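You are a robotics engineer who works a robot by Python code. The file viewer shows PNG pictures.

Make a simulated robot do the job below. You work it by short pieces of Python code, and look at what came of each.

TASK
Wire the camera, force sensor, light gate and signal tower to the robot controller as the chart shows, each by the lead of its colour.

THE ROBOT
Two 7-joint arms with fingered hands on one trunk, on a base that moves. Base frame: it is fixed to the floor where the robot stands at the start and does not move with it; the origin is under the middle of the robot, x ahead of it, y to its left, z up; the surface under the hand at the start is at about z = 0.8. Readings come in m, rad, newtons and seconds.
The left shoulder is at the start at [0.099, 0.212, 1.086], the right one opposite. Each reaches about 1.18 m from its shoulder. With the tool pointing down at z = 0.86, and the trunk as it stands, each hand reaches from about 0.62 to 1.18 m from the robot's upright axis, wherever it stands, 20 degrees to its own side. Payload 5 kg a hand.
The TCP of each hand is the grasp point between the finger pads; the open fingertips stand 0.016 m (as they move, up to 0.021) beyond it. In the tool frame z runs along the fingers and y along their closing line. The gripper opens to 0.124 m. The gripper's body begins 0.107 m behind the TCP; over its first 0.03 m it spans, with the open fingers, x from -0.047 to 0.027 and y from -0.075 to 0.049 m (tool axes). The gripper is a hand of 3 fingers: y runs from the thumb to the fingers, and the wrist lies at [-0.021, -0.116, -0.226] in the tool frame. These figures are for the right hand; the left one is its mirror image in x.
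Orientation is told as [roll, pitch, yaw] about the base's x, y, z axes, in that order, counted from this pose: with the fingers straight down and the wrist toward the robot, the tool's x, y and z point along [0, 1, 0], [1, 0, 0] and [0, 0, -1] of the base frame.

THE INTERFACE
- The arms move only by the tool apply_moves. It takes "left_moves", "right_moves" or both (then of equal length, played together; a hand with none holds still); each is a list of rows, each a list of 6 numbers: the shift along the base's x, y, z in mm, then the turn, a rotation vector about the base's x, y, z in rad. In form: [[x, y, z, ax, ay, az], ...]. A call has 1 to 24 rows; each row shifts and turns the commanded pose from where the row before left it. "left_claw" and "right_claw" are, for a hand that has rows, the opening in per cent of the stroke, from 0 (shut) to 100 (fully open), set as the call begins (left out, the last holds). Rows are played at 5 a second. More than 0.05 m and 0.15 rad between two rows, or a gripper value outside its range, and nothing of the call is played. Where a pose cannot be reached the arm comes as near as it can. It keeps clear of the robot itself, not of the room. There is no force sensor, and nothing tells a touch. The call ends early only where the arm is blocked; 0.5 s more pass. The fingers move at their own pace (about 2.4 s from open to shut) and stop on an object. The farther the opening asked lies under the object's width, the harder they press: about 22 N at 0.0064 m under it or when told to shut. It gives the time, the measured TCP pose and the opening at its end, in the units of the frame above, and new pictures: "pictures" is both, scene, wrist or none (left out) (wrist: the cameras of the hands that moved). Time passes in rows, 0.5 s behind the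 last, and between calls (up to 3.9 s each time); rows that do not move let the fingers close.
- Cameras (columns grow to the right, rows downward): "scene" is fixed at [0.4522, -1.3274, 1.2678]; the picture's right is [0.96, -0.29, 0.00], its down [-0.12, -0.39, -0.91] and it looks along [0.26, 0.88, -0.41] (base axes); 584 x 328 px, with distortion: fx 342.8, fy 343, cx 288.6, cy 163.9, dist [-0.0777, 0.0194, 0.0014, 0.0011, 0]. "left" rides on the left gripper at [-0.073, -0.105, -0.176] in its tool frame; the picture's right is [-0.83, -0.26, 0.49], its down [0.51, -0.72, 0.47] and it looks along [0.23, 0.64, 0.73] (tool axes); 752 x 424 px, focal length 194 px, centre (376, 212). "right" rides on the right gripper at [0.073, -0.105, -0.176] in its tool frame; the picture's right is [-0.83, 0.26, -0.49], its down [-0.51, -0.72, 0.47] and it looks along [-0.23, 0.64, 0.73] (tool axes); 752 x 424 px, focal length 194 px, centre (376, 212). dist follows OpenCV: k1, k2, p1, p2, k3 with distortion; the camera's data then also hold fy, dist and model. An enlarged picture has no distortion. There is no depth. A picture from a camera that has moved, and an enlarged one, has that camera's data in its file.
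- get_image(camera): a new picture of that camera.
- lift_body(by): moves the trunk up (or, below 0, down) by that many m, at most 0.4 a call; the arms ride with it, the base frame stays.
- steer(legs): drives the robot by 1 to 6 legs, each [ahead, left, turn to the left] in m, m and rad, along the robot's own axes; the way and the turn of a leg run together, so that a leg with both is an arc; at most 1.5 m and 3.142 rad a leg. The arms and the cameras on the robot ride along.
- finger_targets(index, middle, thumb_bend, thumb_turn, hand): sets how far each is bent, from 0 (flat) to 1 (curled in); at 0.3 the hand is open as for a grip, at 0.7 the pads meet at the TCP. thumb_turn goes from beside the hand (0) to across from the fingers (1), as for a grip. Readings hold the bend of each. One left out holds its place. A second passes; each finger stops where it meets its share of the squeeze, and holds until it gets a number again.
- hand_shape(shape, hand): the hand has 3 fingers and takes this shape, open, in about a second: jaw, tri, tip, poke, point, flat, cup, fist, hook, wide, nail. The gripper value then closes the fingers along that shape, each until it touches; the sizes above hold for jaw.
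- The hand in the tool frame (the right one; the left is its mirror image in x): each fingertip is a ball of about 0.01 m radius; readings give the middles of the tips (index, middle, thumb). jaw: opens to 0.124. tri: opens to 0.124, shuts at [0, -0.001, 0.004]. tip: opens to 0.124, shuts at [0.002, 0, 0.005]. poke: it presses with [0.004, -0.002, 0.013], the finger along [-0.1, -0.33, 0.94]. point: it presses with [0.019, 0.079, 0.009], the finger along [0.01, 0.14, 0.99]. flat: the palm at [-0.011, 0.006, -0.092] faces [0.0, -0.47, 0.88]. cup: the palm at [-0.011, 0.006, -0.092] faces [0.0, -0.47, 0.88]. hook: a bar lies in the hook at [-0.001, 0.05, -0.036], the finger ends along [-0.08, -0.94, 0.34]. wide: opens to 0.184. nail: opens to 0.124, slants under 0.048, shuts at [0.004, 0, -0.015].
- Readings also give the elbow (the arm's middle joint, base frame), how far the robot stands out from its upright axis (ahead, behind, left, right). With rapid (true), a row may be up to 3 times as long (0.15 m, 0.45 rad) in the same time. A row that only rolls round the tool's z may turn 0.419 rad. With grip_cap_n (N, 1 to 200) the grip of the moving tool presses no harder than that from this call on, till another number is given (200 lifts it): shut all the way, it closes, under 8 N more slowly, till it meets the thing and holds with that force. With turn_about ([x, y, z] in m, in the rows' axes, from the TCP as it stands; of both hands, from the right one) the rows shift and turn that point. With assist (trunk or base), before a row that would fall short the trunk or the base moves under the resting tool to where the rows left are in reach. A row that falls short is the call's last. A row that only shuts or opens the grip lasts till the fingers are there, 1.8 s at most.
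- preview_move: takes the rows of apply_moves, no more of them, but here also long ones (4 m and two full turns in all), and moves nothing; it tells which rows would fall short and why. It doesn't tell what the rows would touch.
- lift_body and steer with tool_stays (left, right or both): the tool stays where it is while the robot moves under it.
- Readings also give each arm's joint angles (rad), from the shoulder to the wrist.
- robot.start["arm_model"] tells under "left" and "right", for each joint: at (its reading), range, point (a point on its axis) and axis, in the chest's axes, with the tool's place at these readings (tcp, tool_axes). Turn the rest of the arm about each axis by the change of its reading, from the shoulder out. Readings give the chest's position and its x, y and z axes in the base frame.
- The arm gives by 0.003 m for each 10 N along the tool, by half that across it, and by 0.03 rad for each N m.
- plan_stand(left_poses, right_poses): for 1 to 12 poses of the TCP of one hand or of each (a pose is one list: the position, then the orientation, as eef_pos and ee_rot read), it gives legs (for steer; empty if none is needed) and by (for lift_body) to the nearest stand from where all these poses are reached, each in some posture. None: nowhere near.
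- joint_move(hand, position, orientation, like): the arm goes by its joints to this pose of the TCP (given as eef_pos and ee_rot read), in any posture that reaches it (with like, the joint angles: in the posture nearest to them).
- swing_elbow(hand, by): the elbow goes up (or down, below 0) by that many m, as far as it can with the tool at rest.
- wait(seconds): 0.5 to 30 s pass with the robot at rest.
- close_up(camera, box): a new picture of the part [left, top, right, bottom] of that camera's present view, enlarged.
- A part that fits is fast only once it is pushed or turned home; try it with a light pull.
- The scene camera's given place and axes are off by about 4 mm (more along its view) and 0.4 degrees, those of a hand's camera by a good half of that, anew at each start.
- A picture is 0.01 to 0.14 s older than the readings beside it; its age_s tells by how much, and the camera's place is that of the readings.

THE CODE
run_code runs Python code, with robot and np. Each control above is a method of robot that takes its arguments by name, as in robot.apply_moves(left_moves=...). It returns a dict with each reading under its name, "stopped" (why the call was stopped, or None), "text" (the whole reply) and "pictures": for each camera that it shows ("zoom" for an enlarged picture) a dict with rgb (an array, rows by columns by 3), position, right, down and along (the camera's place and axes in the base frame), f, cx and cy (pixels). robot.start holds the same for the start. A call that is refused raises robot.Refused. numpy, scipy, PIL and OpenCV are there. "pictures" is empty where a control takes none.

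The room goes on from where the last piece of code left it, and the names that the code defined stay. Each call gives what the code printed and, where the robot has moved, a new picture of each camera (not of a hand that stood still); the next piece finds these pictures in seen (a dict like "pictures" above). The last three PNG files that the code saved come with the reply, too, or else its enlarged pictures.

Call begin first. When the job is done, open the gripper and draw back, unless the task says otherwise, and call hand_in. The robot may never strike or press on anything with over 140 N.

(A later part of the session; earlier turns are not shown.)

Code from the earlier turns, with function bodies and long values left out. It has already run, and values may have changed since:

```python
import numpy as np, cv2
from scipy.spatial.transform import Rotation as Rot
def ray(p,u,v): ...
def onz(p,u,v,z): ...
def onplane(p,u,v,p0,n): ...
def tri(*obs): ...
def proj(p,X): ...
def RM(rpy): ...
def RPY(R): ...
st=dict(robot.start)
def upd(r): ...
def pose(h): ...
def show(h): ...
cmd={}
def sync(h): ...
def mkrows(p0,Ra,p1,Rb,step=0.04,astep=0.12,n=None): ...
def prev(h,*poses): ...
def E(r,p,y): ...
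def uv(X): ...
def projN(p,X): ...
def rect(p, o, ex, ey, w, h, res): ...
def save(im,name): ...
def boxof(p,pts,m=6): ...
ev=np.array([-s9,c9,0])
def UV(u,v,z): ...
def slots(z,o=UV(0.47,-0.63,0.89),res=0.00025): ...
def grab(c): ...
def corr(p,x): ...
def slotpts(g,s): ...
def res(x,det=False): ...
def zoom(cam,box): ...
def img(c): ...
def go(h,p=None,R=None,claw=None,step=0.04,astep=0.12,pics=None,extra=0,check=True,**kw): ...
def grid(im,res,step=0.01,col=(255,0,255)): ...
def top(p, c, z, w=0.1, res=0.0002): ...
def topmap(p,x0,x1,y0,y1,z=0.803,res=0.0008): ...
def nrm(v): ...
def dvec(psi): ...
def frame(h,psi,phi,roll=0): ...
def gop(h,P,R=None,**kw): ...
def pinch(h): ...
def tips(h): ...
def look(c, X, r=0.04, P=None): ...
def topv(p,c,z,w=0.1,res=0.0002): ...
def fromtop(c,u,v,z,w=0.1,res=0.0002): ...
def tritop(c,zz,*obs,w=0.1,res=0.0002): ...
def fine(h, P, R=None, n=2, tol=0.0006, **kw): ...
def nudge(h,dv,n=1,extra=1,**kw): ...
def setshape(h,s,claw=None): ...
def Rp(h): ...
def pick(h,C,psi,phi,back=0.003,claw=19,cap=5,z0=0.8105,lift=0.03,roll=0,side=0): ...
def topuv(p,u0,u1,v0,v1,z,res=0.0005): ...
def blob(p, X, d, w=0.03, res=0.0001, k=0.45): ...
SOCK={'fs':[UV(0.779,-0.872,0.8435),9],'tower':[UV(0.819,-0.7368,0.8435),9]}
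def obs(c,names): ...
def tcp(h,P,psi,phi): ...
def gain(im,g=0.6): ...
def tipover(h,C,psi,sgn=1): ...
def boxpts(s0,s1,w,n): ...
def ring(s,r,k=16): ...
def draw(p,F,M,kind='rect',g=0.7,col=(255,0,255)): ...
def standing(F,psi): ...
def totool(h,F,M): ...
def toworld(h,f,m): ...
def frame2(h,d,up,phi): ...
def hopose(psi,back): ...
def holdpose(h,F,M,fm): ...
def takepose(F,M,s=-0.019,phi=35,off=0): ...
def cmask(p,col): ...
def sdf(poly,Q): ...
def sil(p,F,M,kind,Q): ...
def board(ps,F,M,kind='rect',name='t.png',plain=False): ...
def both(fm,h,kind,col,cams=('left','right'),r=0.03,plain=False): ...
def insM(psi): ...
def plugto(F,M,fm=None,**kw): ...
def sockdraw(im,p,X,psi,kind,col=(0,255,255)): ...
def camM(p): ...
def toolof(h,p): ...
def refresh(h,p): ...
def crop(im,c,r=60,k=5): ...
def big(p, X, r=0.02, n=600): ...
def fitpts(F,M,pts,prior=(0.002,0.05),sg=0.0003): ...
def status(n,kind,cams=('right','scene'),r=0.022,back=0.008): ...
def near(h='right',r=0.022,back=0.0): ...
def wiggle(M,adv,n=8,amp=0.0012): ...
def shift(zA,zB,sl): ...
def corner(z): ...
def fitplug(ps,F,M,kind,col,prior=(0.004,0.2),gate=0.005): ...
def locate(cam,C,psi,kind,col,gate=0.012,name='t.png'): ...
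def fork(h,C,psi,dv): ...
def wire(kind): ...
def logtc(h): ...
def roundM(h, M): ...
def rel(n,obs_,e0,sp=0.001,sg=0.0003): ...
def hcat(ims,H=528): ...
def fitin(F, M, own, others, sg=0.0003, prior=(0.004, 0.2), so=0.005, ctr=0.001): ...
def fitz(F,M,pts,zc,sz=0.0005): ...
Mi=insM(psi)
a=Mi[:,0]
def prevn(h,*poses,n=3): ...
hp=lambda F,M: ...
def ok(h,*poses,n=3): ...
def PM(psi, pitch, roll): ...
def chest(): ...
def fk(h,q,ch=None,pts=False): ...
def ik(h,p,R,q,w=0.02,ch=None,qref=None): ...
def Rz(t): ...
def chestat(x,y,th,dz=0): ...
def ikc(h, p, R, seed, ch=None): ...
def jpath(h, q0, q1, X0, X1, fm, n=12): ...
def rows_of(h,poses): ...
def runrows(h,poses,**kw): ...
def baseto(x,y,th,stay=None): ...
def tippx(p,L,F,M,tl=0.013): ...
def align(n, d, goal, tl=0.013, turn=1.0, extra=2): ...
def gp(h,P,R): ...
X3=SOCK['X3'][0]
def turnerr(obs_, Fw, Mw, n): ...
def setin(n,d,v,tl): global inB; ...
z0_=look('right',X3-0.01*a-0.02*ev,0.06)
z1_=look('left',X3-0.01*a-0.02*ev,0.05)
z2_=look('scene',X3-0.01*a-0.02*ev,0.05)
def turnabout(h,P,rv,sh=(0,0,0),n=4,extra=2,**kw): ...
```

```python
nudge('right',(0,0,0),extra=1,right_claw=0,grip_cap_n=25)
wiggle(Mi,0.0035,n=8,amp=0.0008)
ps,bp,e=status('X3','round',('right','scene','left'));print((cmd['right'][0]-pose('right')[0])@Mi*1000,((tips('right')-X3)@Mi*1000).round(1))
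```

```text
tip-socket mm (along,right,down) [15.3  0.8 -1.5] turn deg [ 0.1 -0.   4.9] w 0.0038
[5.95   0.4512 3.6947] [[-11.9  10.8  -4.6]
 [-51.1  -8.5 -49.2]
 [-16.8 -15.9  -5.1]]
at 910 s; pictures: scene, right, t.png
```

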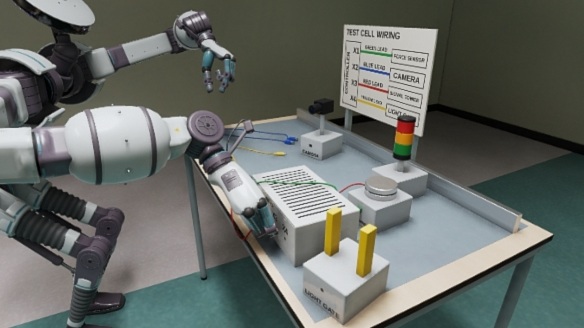

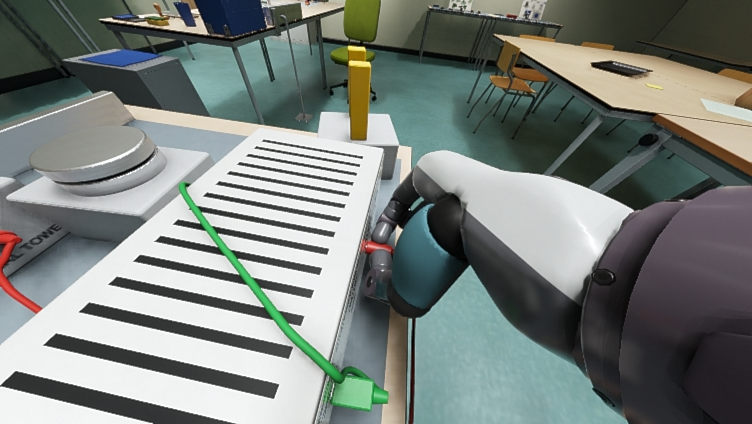

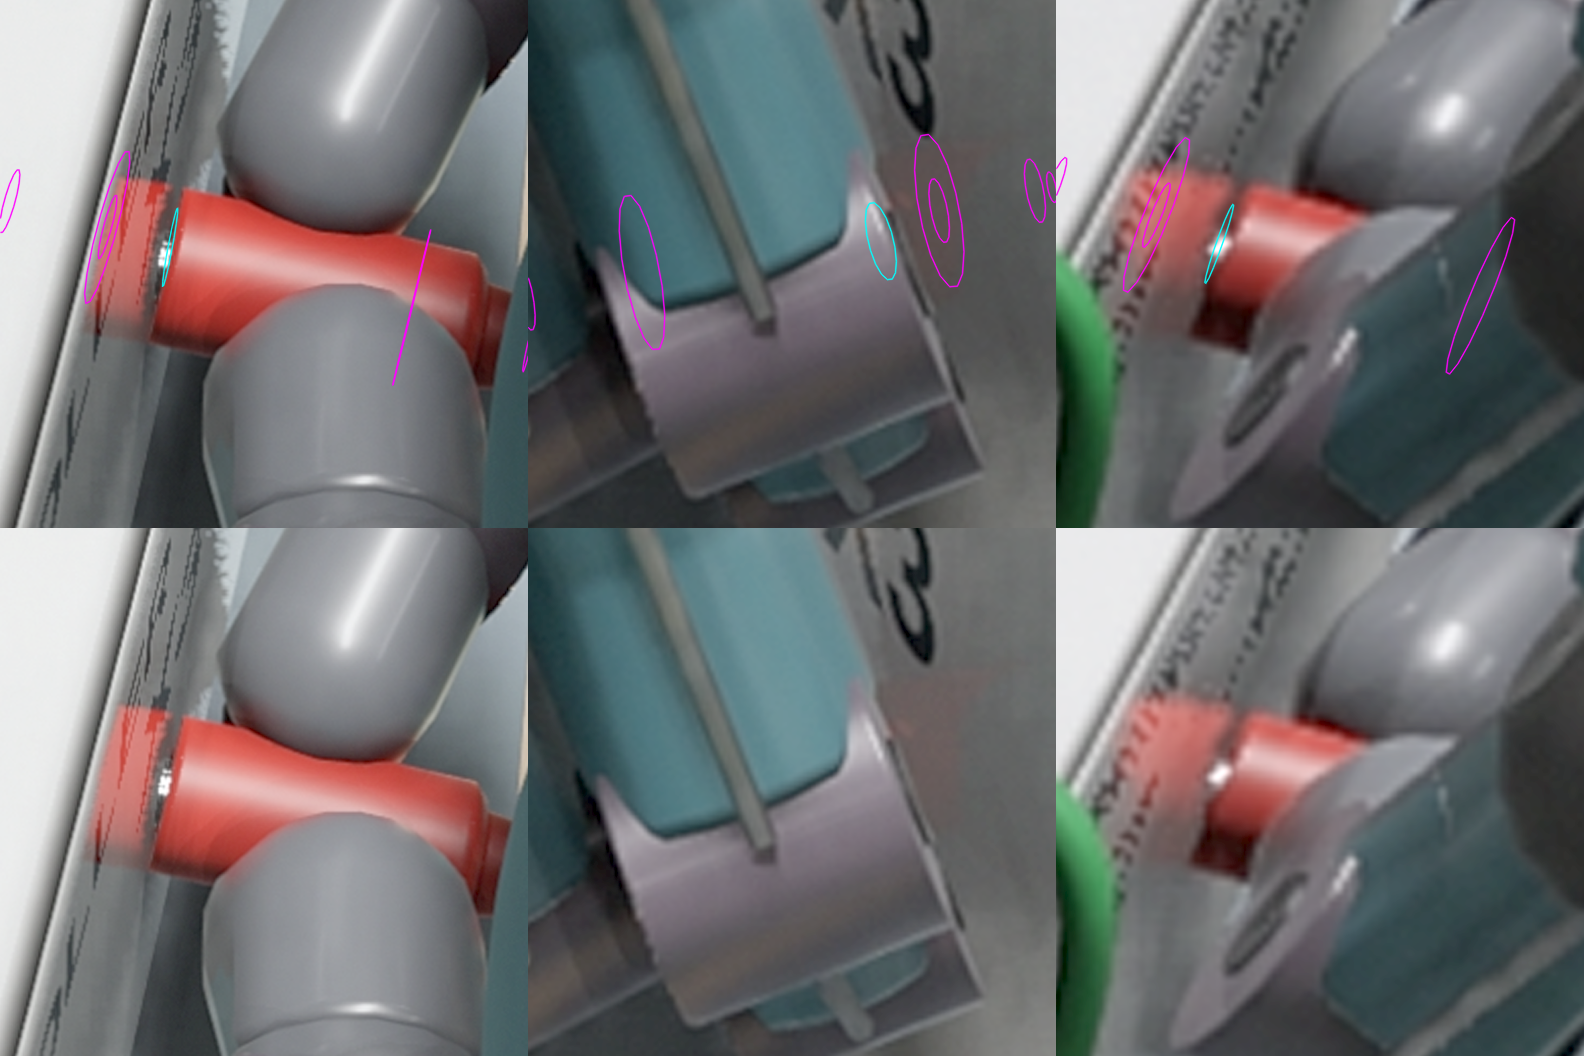

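```python
wiggle(Mi,0.002,n=5,amp=0.0005)
ps,bp,e=status('X3','round',('right','scene','left'));print((cmd['right'][0]-pose('right')[0])@Mi*1000,((tips('right')-X3)@Mi*1000).round(1))
```

```text
tip-socket mm (along,right,down) [15.3  0.9 -0.9] turn deg [ 0.1 -0.   4.9] w 0.004
[7.9662 0.3725 3.1305] [[-11.9  10.9  -4. ]
 [-51.1  -8.5 -48.6]
 [-16.8 -15.8  -4.5]]
at 911 s; pictures: scene, t.png
```

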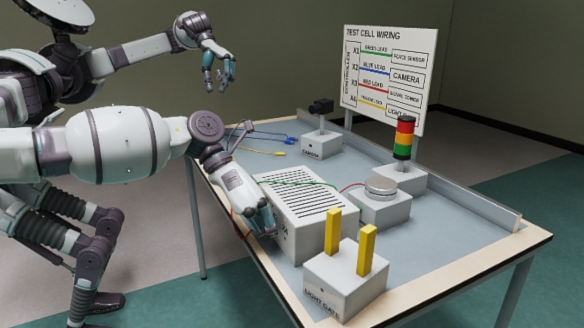

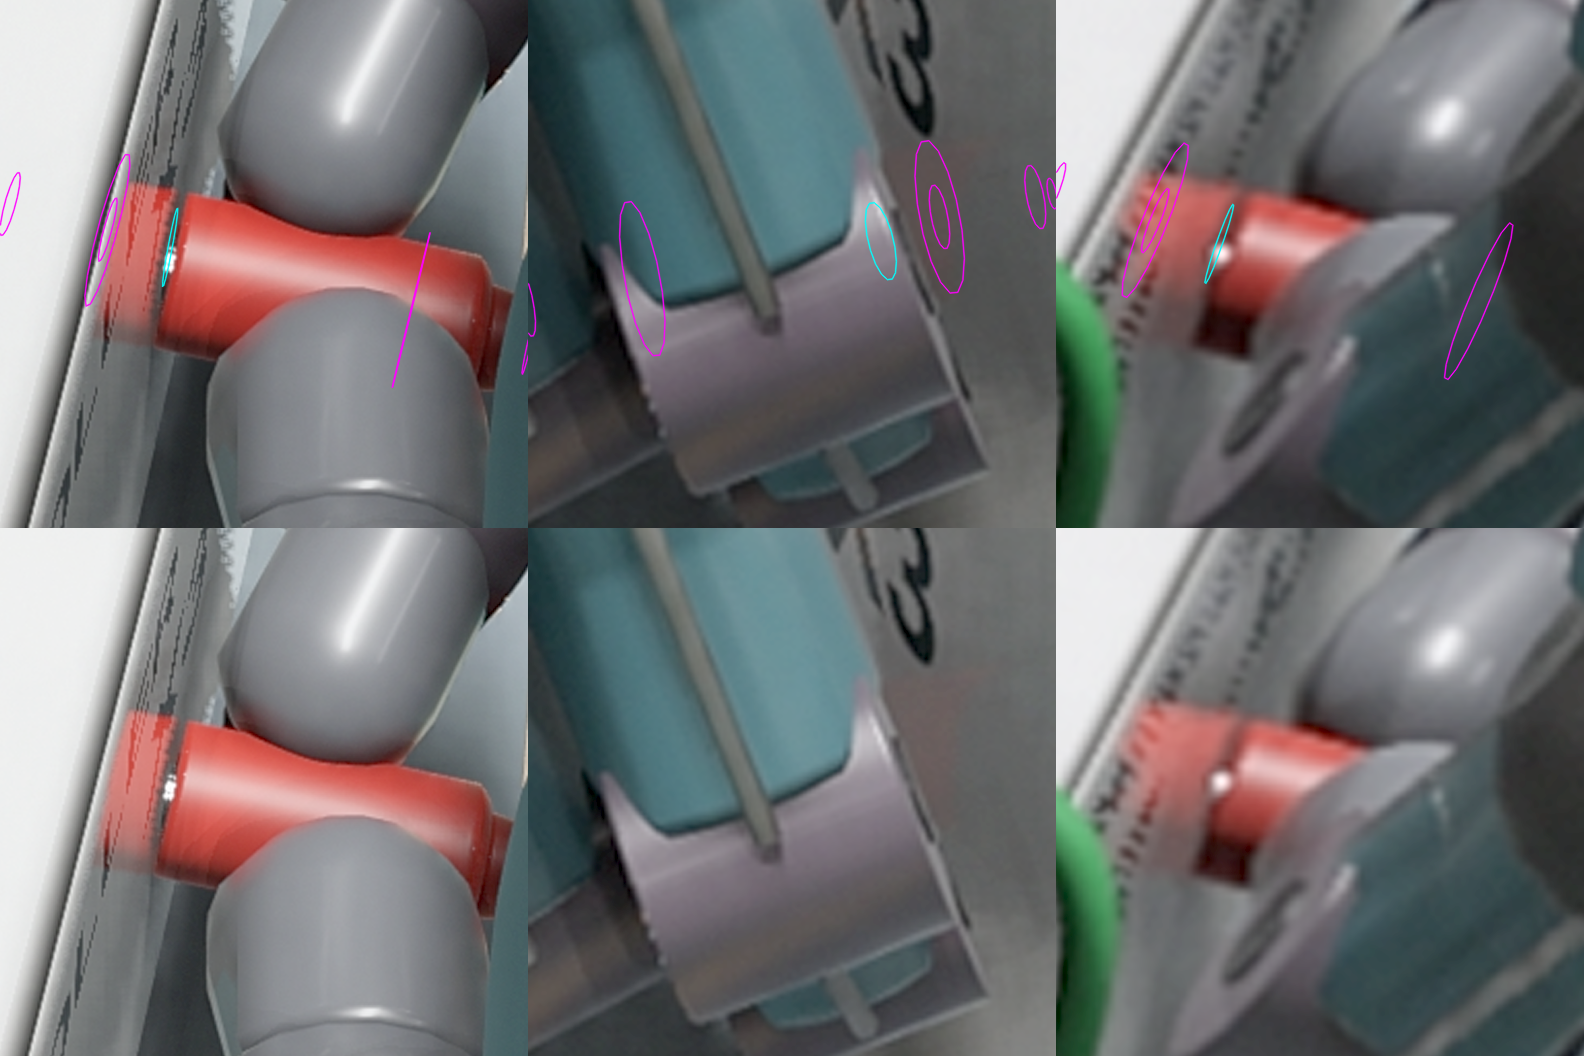

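```python
nudge('right',Mi@np.array([-0.006,0,-0.002]),n=3,extra=1)
nudge('right',(0,0,0),extra=4,right_claw=19)
sync('right')
nudge('right',-0.008*a,n=2,extra=2)
ps,bp,e=status('X3','round',('right','scene','left'));print(((tips('right')-X3)@Mi*1000).round(1))
```

```text
tip-socket mm (along,right,down) [ 9.6  1.1 -1. ] turn deg [ 0.2 -0.2  4.9] w 0.0252
[[-19.5  21.3  -4.6]
 [-49.9  -9.1 -35. ]
 [-17.3 -23.7  -6.5]]
at 915 s; pictures: scene, right, t.png
```

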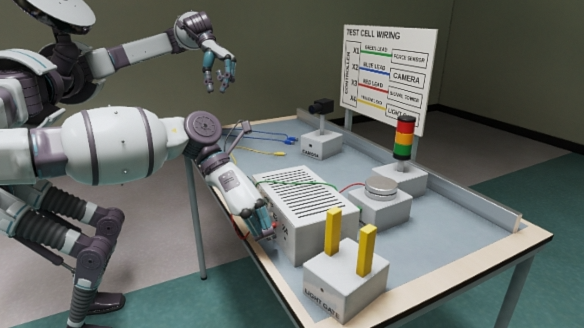

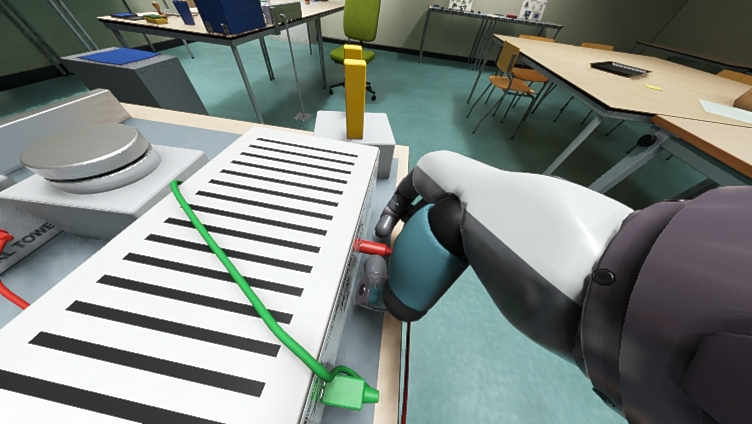

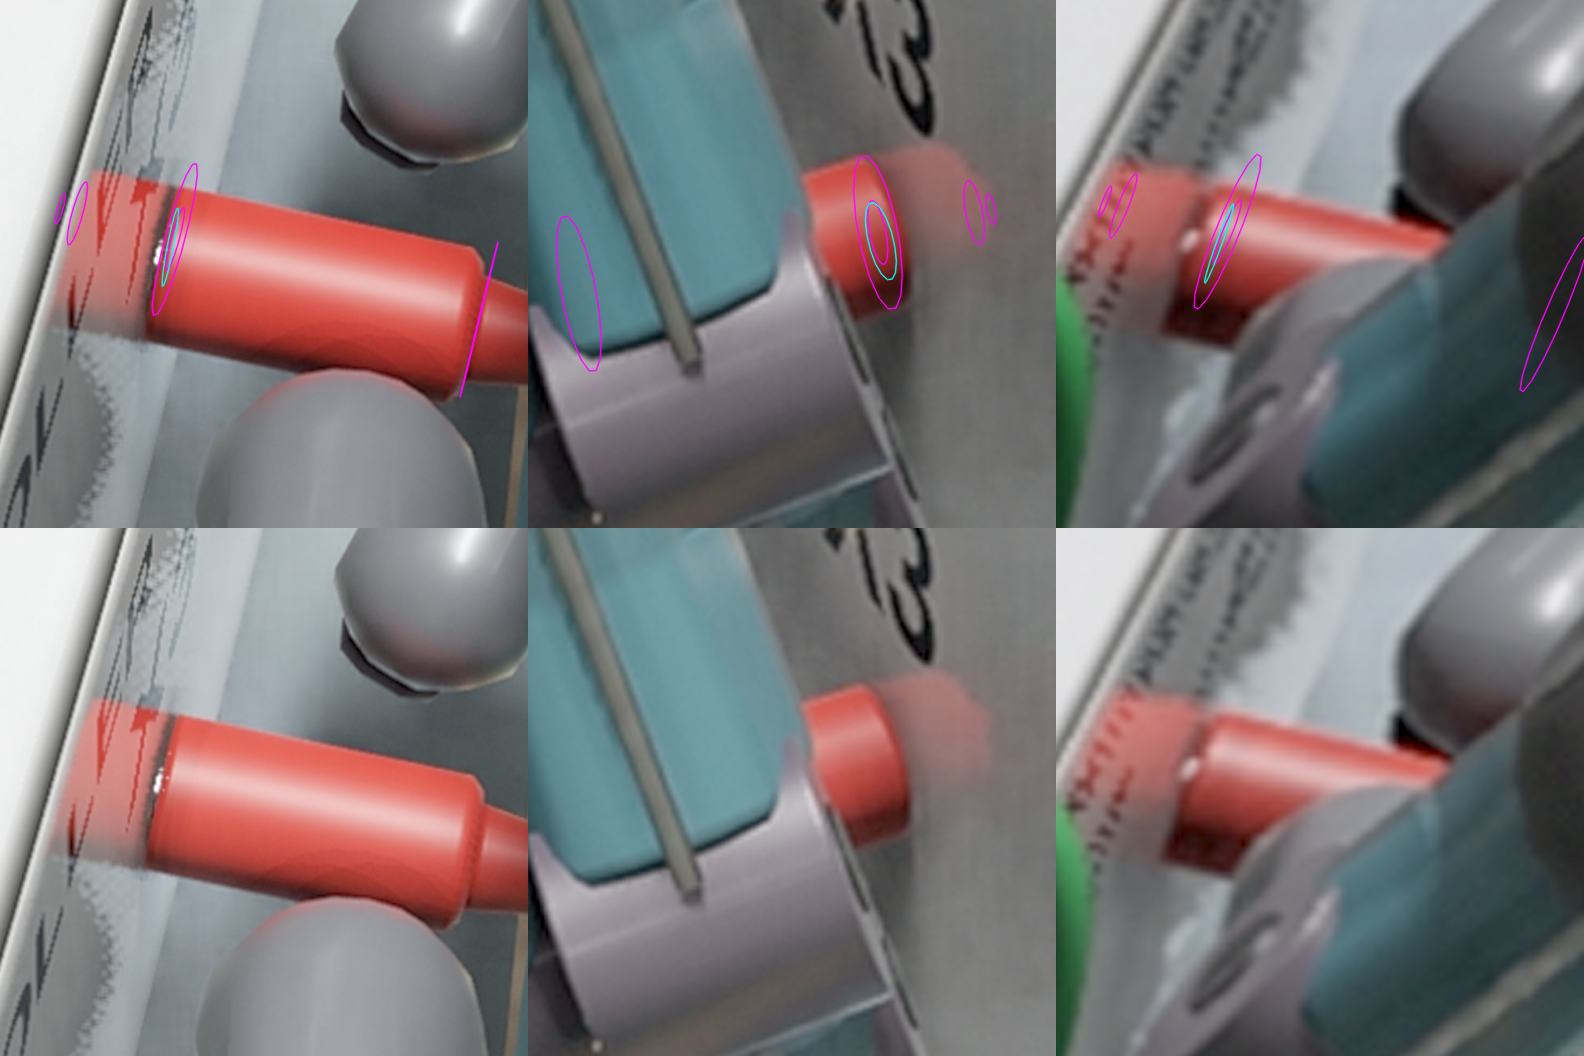

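```python
turnabout('right',pinch('right'),(0,0,3),sh=Mi@np.array([-0.002,0.001,0.002]),n=3)
nudge('right',(0,0,0),extra=6,right_claw=0,grip_cap_n=20)
print(((tips('right')-X3)@Mi*1000).round(1),st['right_gripper_width'])
nudge('right',Mi@np.array([0.009,0,0.002]),n=7,extra=2)
ps,bp,e=status('X3','round',('right','scene','left'));print((cmd['right'][0]-pose('right')[0])@Mi*1000,((tips('right')-X3)@Mi*1000).round(1))
```

```text
[[-19.3  11.4  -2.8]
 [-58.6  -5.3 -46. ]
 [-21.  -15.   -4. ]] 0.0053
tip-socket mm (along,right,down) [10.3  1.   2. ] turn deg [0.2 0.  2. ] w 0.0063
[ 7.1976 -0.018   2.6504] [[-16.3  12.2  -2.5]
 [-56.   -4.5 -45.4]
 [-22.1 -14.9  -2.6]]
at 921 s; pictures: scene, right, t.png
```

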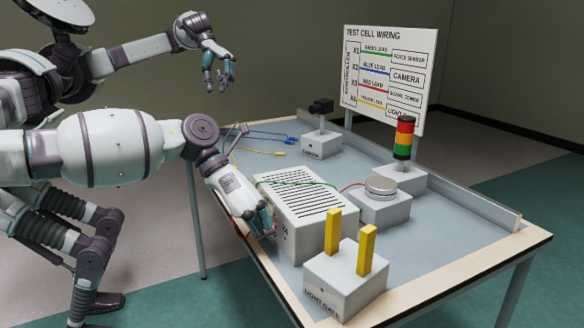

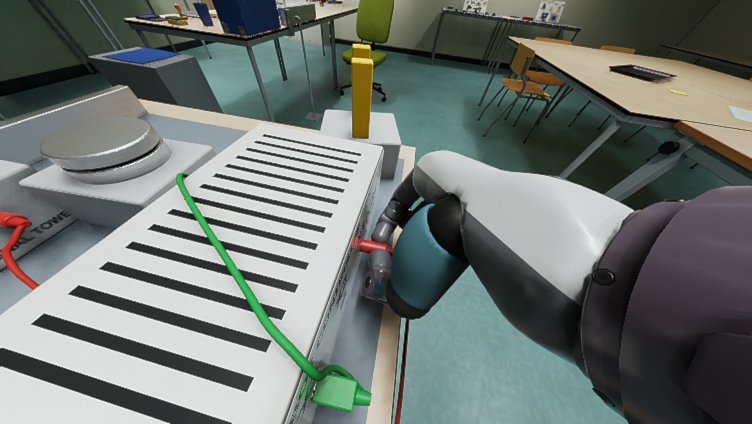

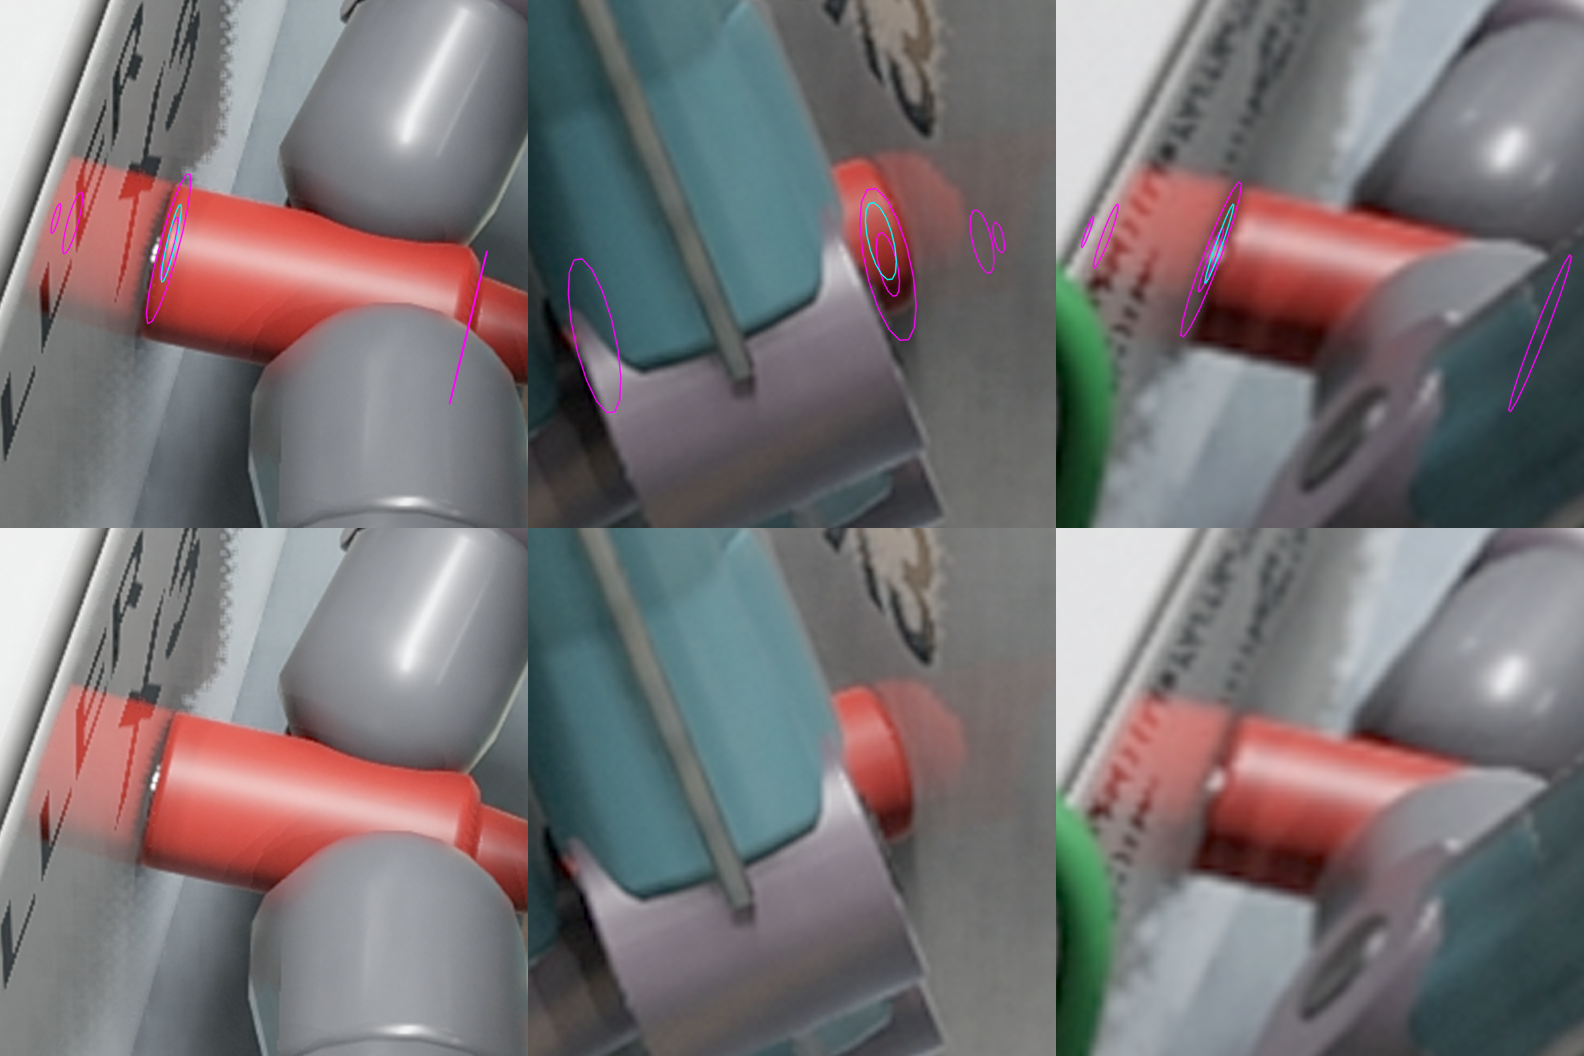

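```python
b0=bp[0]
nudge('right',Mi@np.array([-0.0135,0,-0.003]),n=8,extra=2)
ps,bp,e=status('X3','round',('right','scene','left'));print((cmd['right'][0]-pose('right')[0])@Mi*1000,((tips('right')-X3)@Mi*1000).round(1))
```

```text
tip-socket mm (along,right,down) [6.4 0.3 0.4] turn deg [ 0.1 -0.4  1.7] w 0.0042
[-2.3267  0.4798  1.4461] [[-19.   10.   -3.5]
 [-59.6  -4.9 -47.4]
 [-22.1 -14.9  -5.1]]
at 923 s; pictures: scene, right, left, t.png
```

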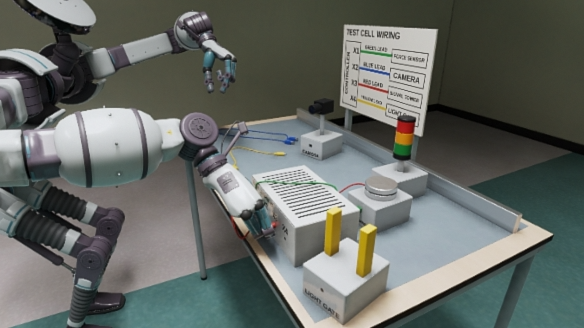

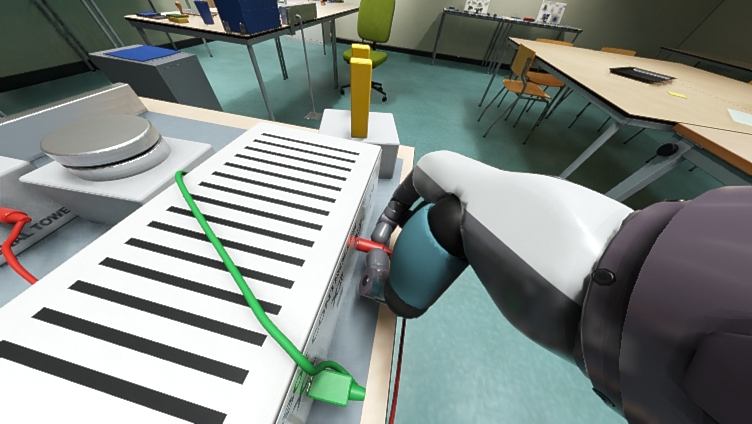

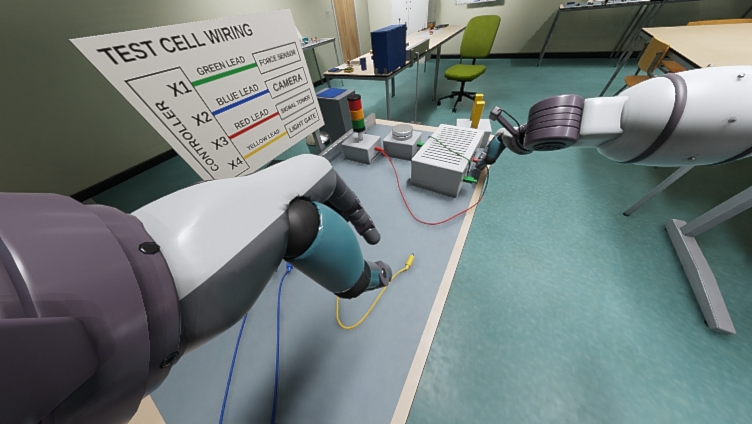

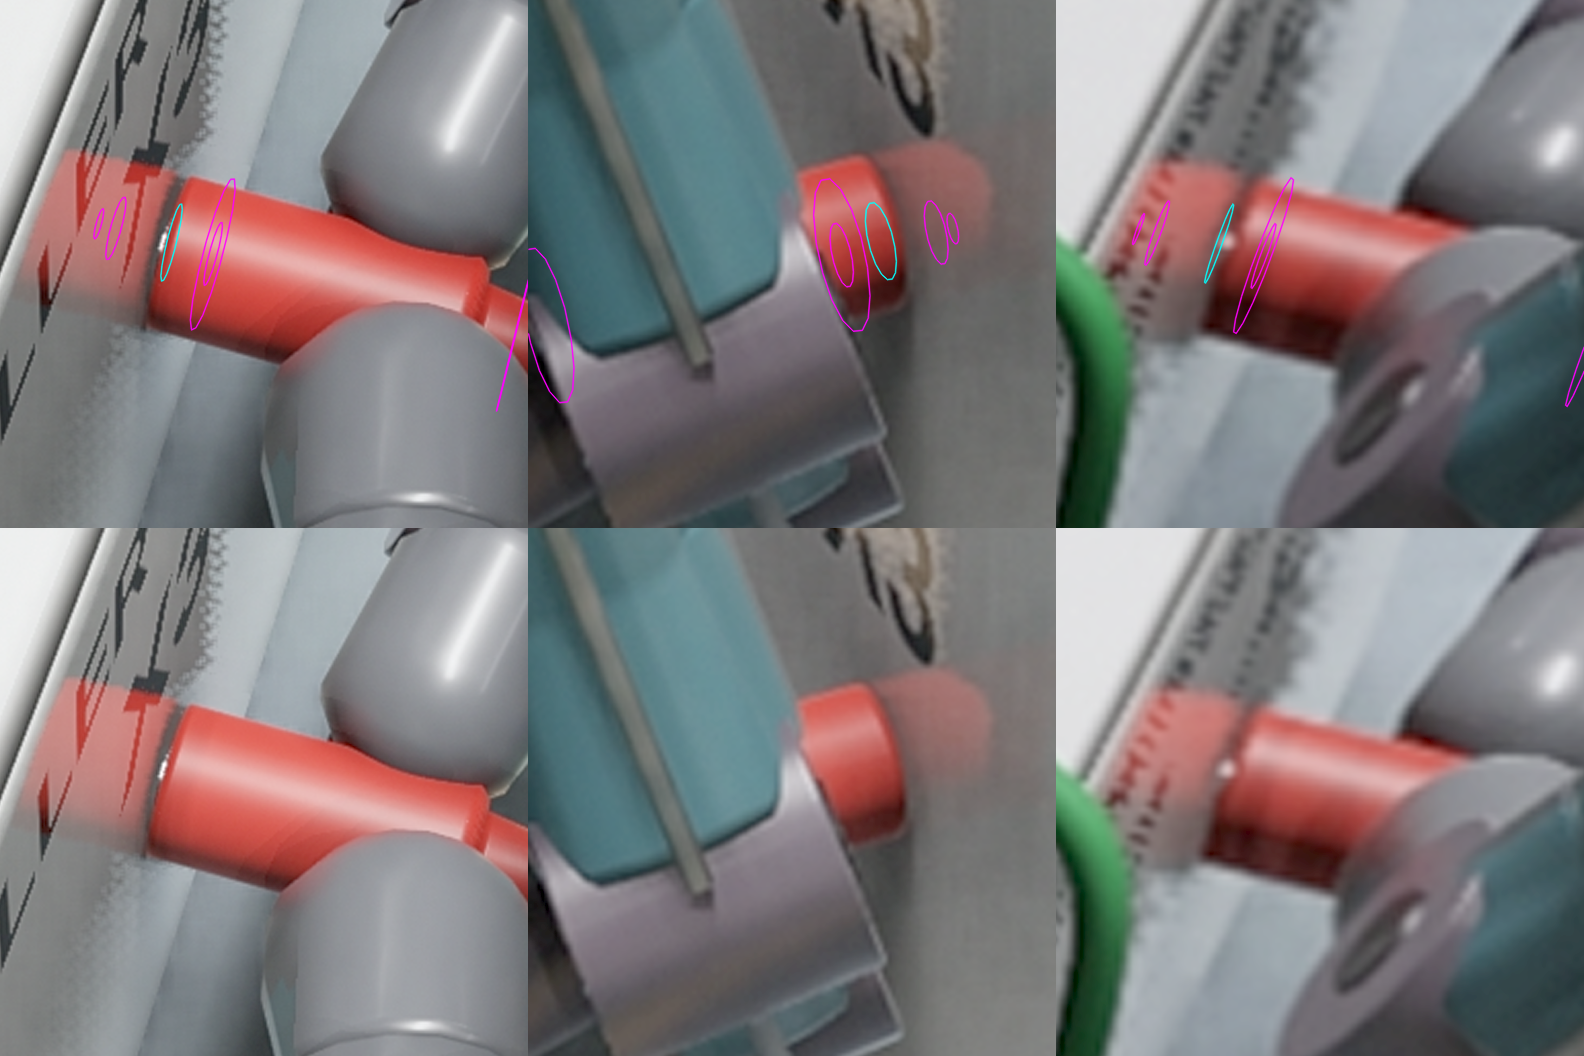

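```python
nudge('right',Mi@np.array([0.007,0,0]),n=5,extra=1)
nudge('right',(0,0,0),extra=4,right_claw=19)
sync('right')
nudge('right',-0.006*a+(0,0,0.006),n=2,extra=0)
nudge('right',-0.02*a+(0,0,0.06),n=6,extra=1)
zr=look('right',X3-0.01*a,0.03);zs=look('scene',UV(0.50,-0.78,0.85),0.11);zl=look('left',UV(0.50,-0.7,0.85),0.14)
save(np.vstack([np.hstack([gain(zr['rgb']),zl['rgb']]),cv2.resize(zs['rgb'],(1504,845))]),'t.png')
```

```text
at 929 s; pictures: scene, right, t.png
```

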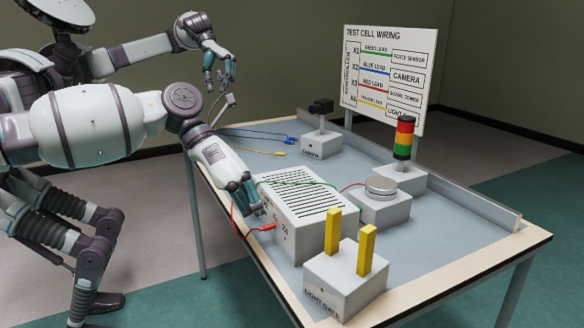

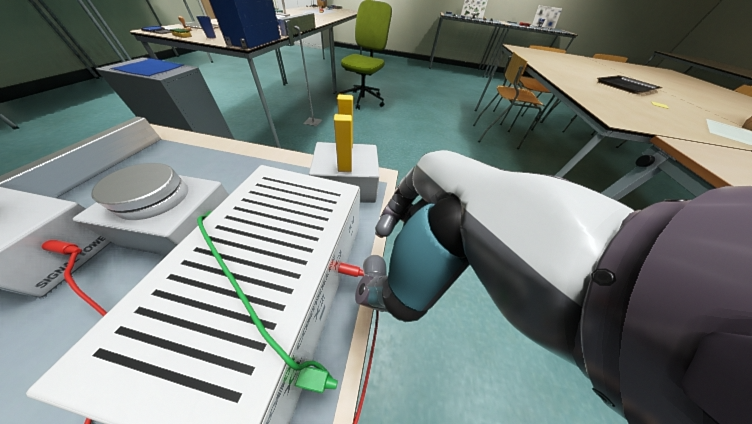

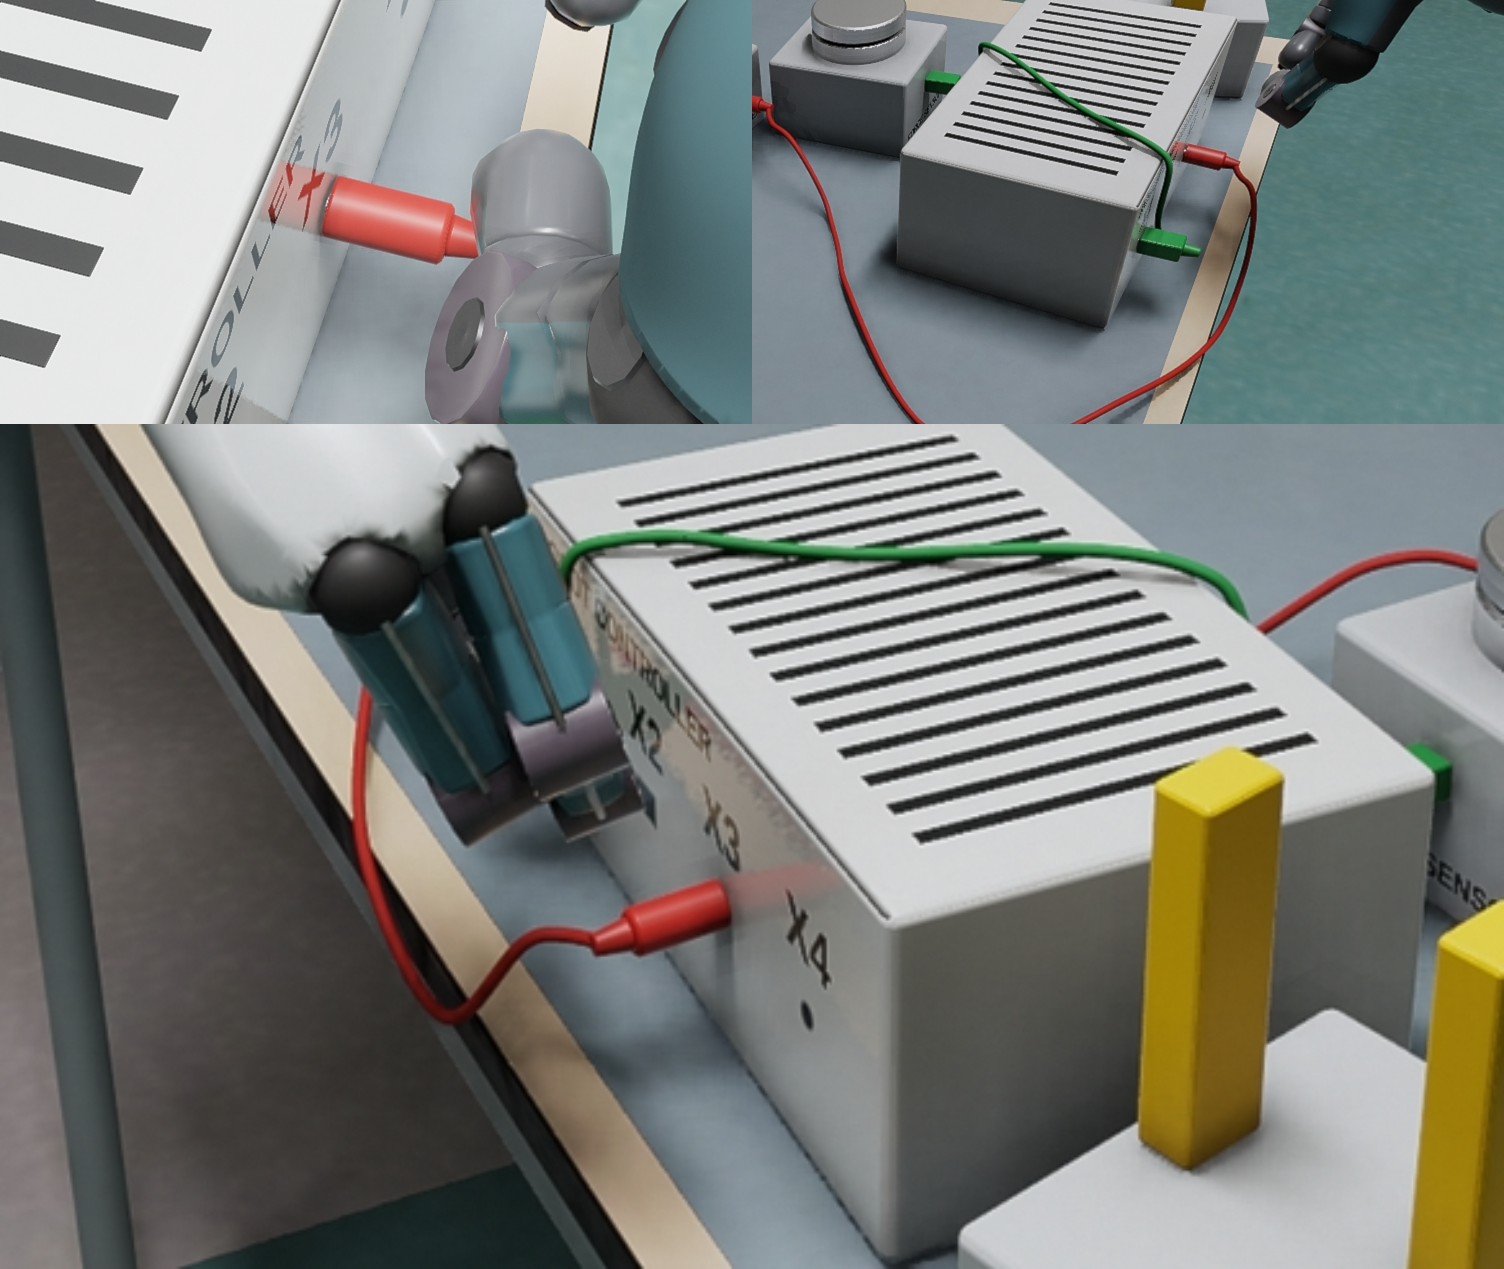

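```python
sync('right')
go('right',cmd['right'][0]+np.array([0,0,0.05]))
XL=np.array([0.632,-0.927,0.8445])
plugto(XL-0.10*dvec(25)+(0,0,0.06),insM(25),extra=1);print(np.round(st['right_joint angles'],2))
zr=look('right',XL,0.08);zs=look('scene',XL,0.08)
save(zr['rgb'],'a.png');save(cv2.resize(zs['rgb'],None,fx=2,fy=2,interpolation=cv2.INTER_CUBIC),'b.png')
```

```text
track err mm [-1.3  1.   5. ] deg [-0.3  0.1 -0.1]
[ 2.11  1.56 -1.45  1.29  1.32 -0.86  1.03]
at 932 s; pictures: scene, right, a.png, b.png
```

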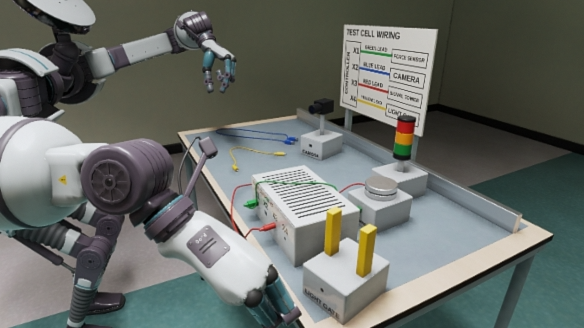

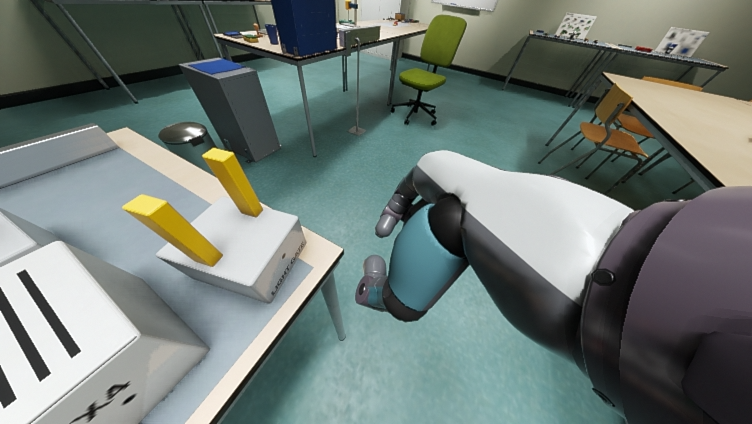

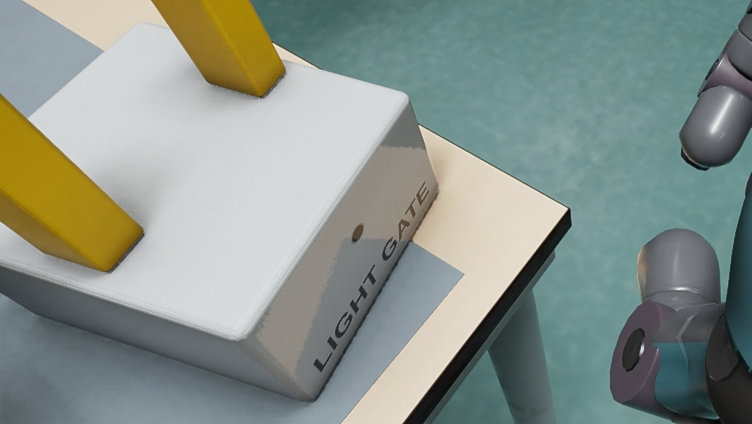

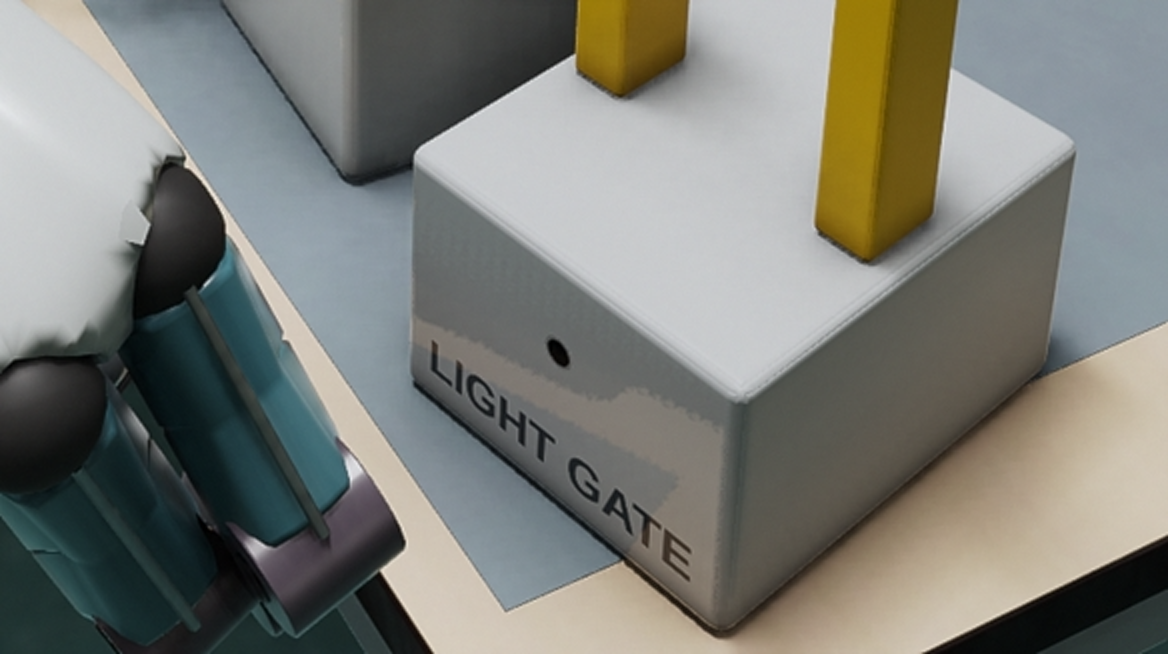

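```python
XL,res=tri((zr,357.5,233),(zs,279,176.5));print(XL,res,onz(zr,357.5,233,0.8445),onz(zs,279,176.5,0.8445))
def ang(A,B): return np.degrees(np.arctan2(B[1]-A[1],B[0]-A[0]))
A=onz(zr,243,341,0.868);B=onz(zr,408,96,0.868);print(A,B,ang(A,B)+90)
A=onz(zs,207.5,77,0.868);B=onz(zs,370,199,0.868);Cc=onz(zs,538,73,0.868);print(A,B,Cc,ang(A,B)+90,ang(B,Cc))
A=onz(zr,315,400,0.80);B=onz(zr,438,190,0.80);print(A,B,ang(A,B)+90)
A=onz(zs,207,192,0.80);B=onz(zs,359,319,0.80);Cc=onz(zs,522,187,0.80);print(A,B,ang(A,B)+90,ang(B,Cc))
```

```text
[ 0.6297 -0.9182  0.8443] [0.0, 0.0] [ 0.6296 -0.9182  0.8445] [ 0.6296 -0.9184  0.8445]
[ 0.609  -0.8729  0.868 ] [ 0.6502 -0.9617  0.868 ] 24.86957036221503
[ 0.6113 -0.874   0.868 ] [ 0.6504 -0.963   0.868 ] [ 0.7574 -0.9156  0.868 ] 23.704884172348414 23.882008943250923
[ 0.6112 -0.8739  0.8   ] [ 0.6498 -0.9605  0.8   ] 24.07293254698392
[ 0.6117 -0.8753  0.8   ] [ 0.6503 -0.9624  0.8   ] 23.957287076967035 23.345292660956606
at 932 s; pictures: none, as the robot has not moved
```

```python
SOCK['LG']=[XL,24.0]
sync('right');go('right',cmd['right'][0]+np.array([0.0,0.1,0.16]))
gop('left',(0.70,0.12,1.10),frame('left',-110,0))
C1,psi1,F1,M1=locate('left',(0.752,-0.23),-18,'round','yellow',name='a.png')
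C2,psi2,F2,M2=locate('left',(0.575,-0.31),-85,'round','yellow',name='b.png')
q_=np.array(st['right_joint angles'])
for b in [(-0.05,0.2,-0.2),(0.0,0.3,-0.3),(0.0,0.4,-0.4),(0.05,0.45,-0.5),(0.0,0.45,-0.3)]:
    ch=chestat(*b);print(b)
    for nm,pz in [('pick',gp('right',(C1[0],C1[1],0.81),frame('right',psi1,24))),('up',gp('right',(0.66,-0.3,1.28),frame('right',20,24)))]:
        q,e,m=ikc('right',*pz,q_,ch);print('   ',nm,q.round(2),round(e,3),round(m,2))
```

```text
track err mm [-0.5  0.2 -4.7] deg [-0.   0.  -0.1]
  track err mm [-0.2  3.5  1.9] deg [-0.1 -0.  -0.1]
fit shift mm (axis,wide,narrow) [-4.5  0.  -5. ] turn deg [-0.  -2.8  0. ]
fit shift mm (axis,wide,narrow) [ 0.  0. -0.] turn deg [-0.   0.1  0. ]
centre [ 0.7493 -0.2238  0.8065] psi -20.7
fit shift mm (axis,wide,narrow) [-9.4 -0.  -1.9] turn deg [0.  5.7 0. ]
fit shift mm (axis,wide,narrow) [ 0. -0. -0.] turn deg [0.  0.1 0. ]
centre [ 0.576  -0.3005  0.8065] psi -79.2
(-0.05, 0.2, -0.2)
    pick [ 2.3   0.59 -1.91  1.58  1.09 -1.76  2.92] 0.002 0.08
    up [ 2.63  0.91 -1.33  1.67  1.16 -1.89  1.77] 0.001 0.11
(0.0, 0.3, -0.3)
    pick [ 2.29  0.66 -1.89  1.63  1.02 -1.71  2.82] 0.001 0.18
    up [ 2.58  0.94 -1.26  1.62  1.15 -1.83  1.61] 0.001 0.18
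(0.0, 0.4, -0.4)
    pick [ 2.28  0.61 -1.88  1.46  0.98 -1.59  2.65] 0.001 0.36
    up [ 2.53  0.86 -1.23  1.4   1.11 -1.7   1.42] 0.001 0.3
(0.05, 0.45, -0.5)
    pick [ 2.28  0.6  -1.88  1.48  0.96 -1.55  2.59] 0.001 0.41
    up [ 2.52  0.82 -1.21  1.36  1.14 -1.66  1.34] 0.001 0.35
(0.0, 0.45, -0.3)
    pick [ 2.28  0.79 -1.88  1.47  0.95 -1.56  2.58] 0.001 0.42
    up [ 2.5   0.98 -1.15  1.35  1.06 -1.71  1.3 ] 0.001 0.29
at 936 s; pictures: scene, right, left, a.png, b.png
```

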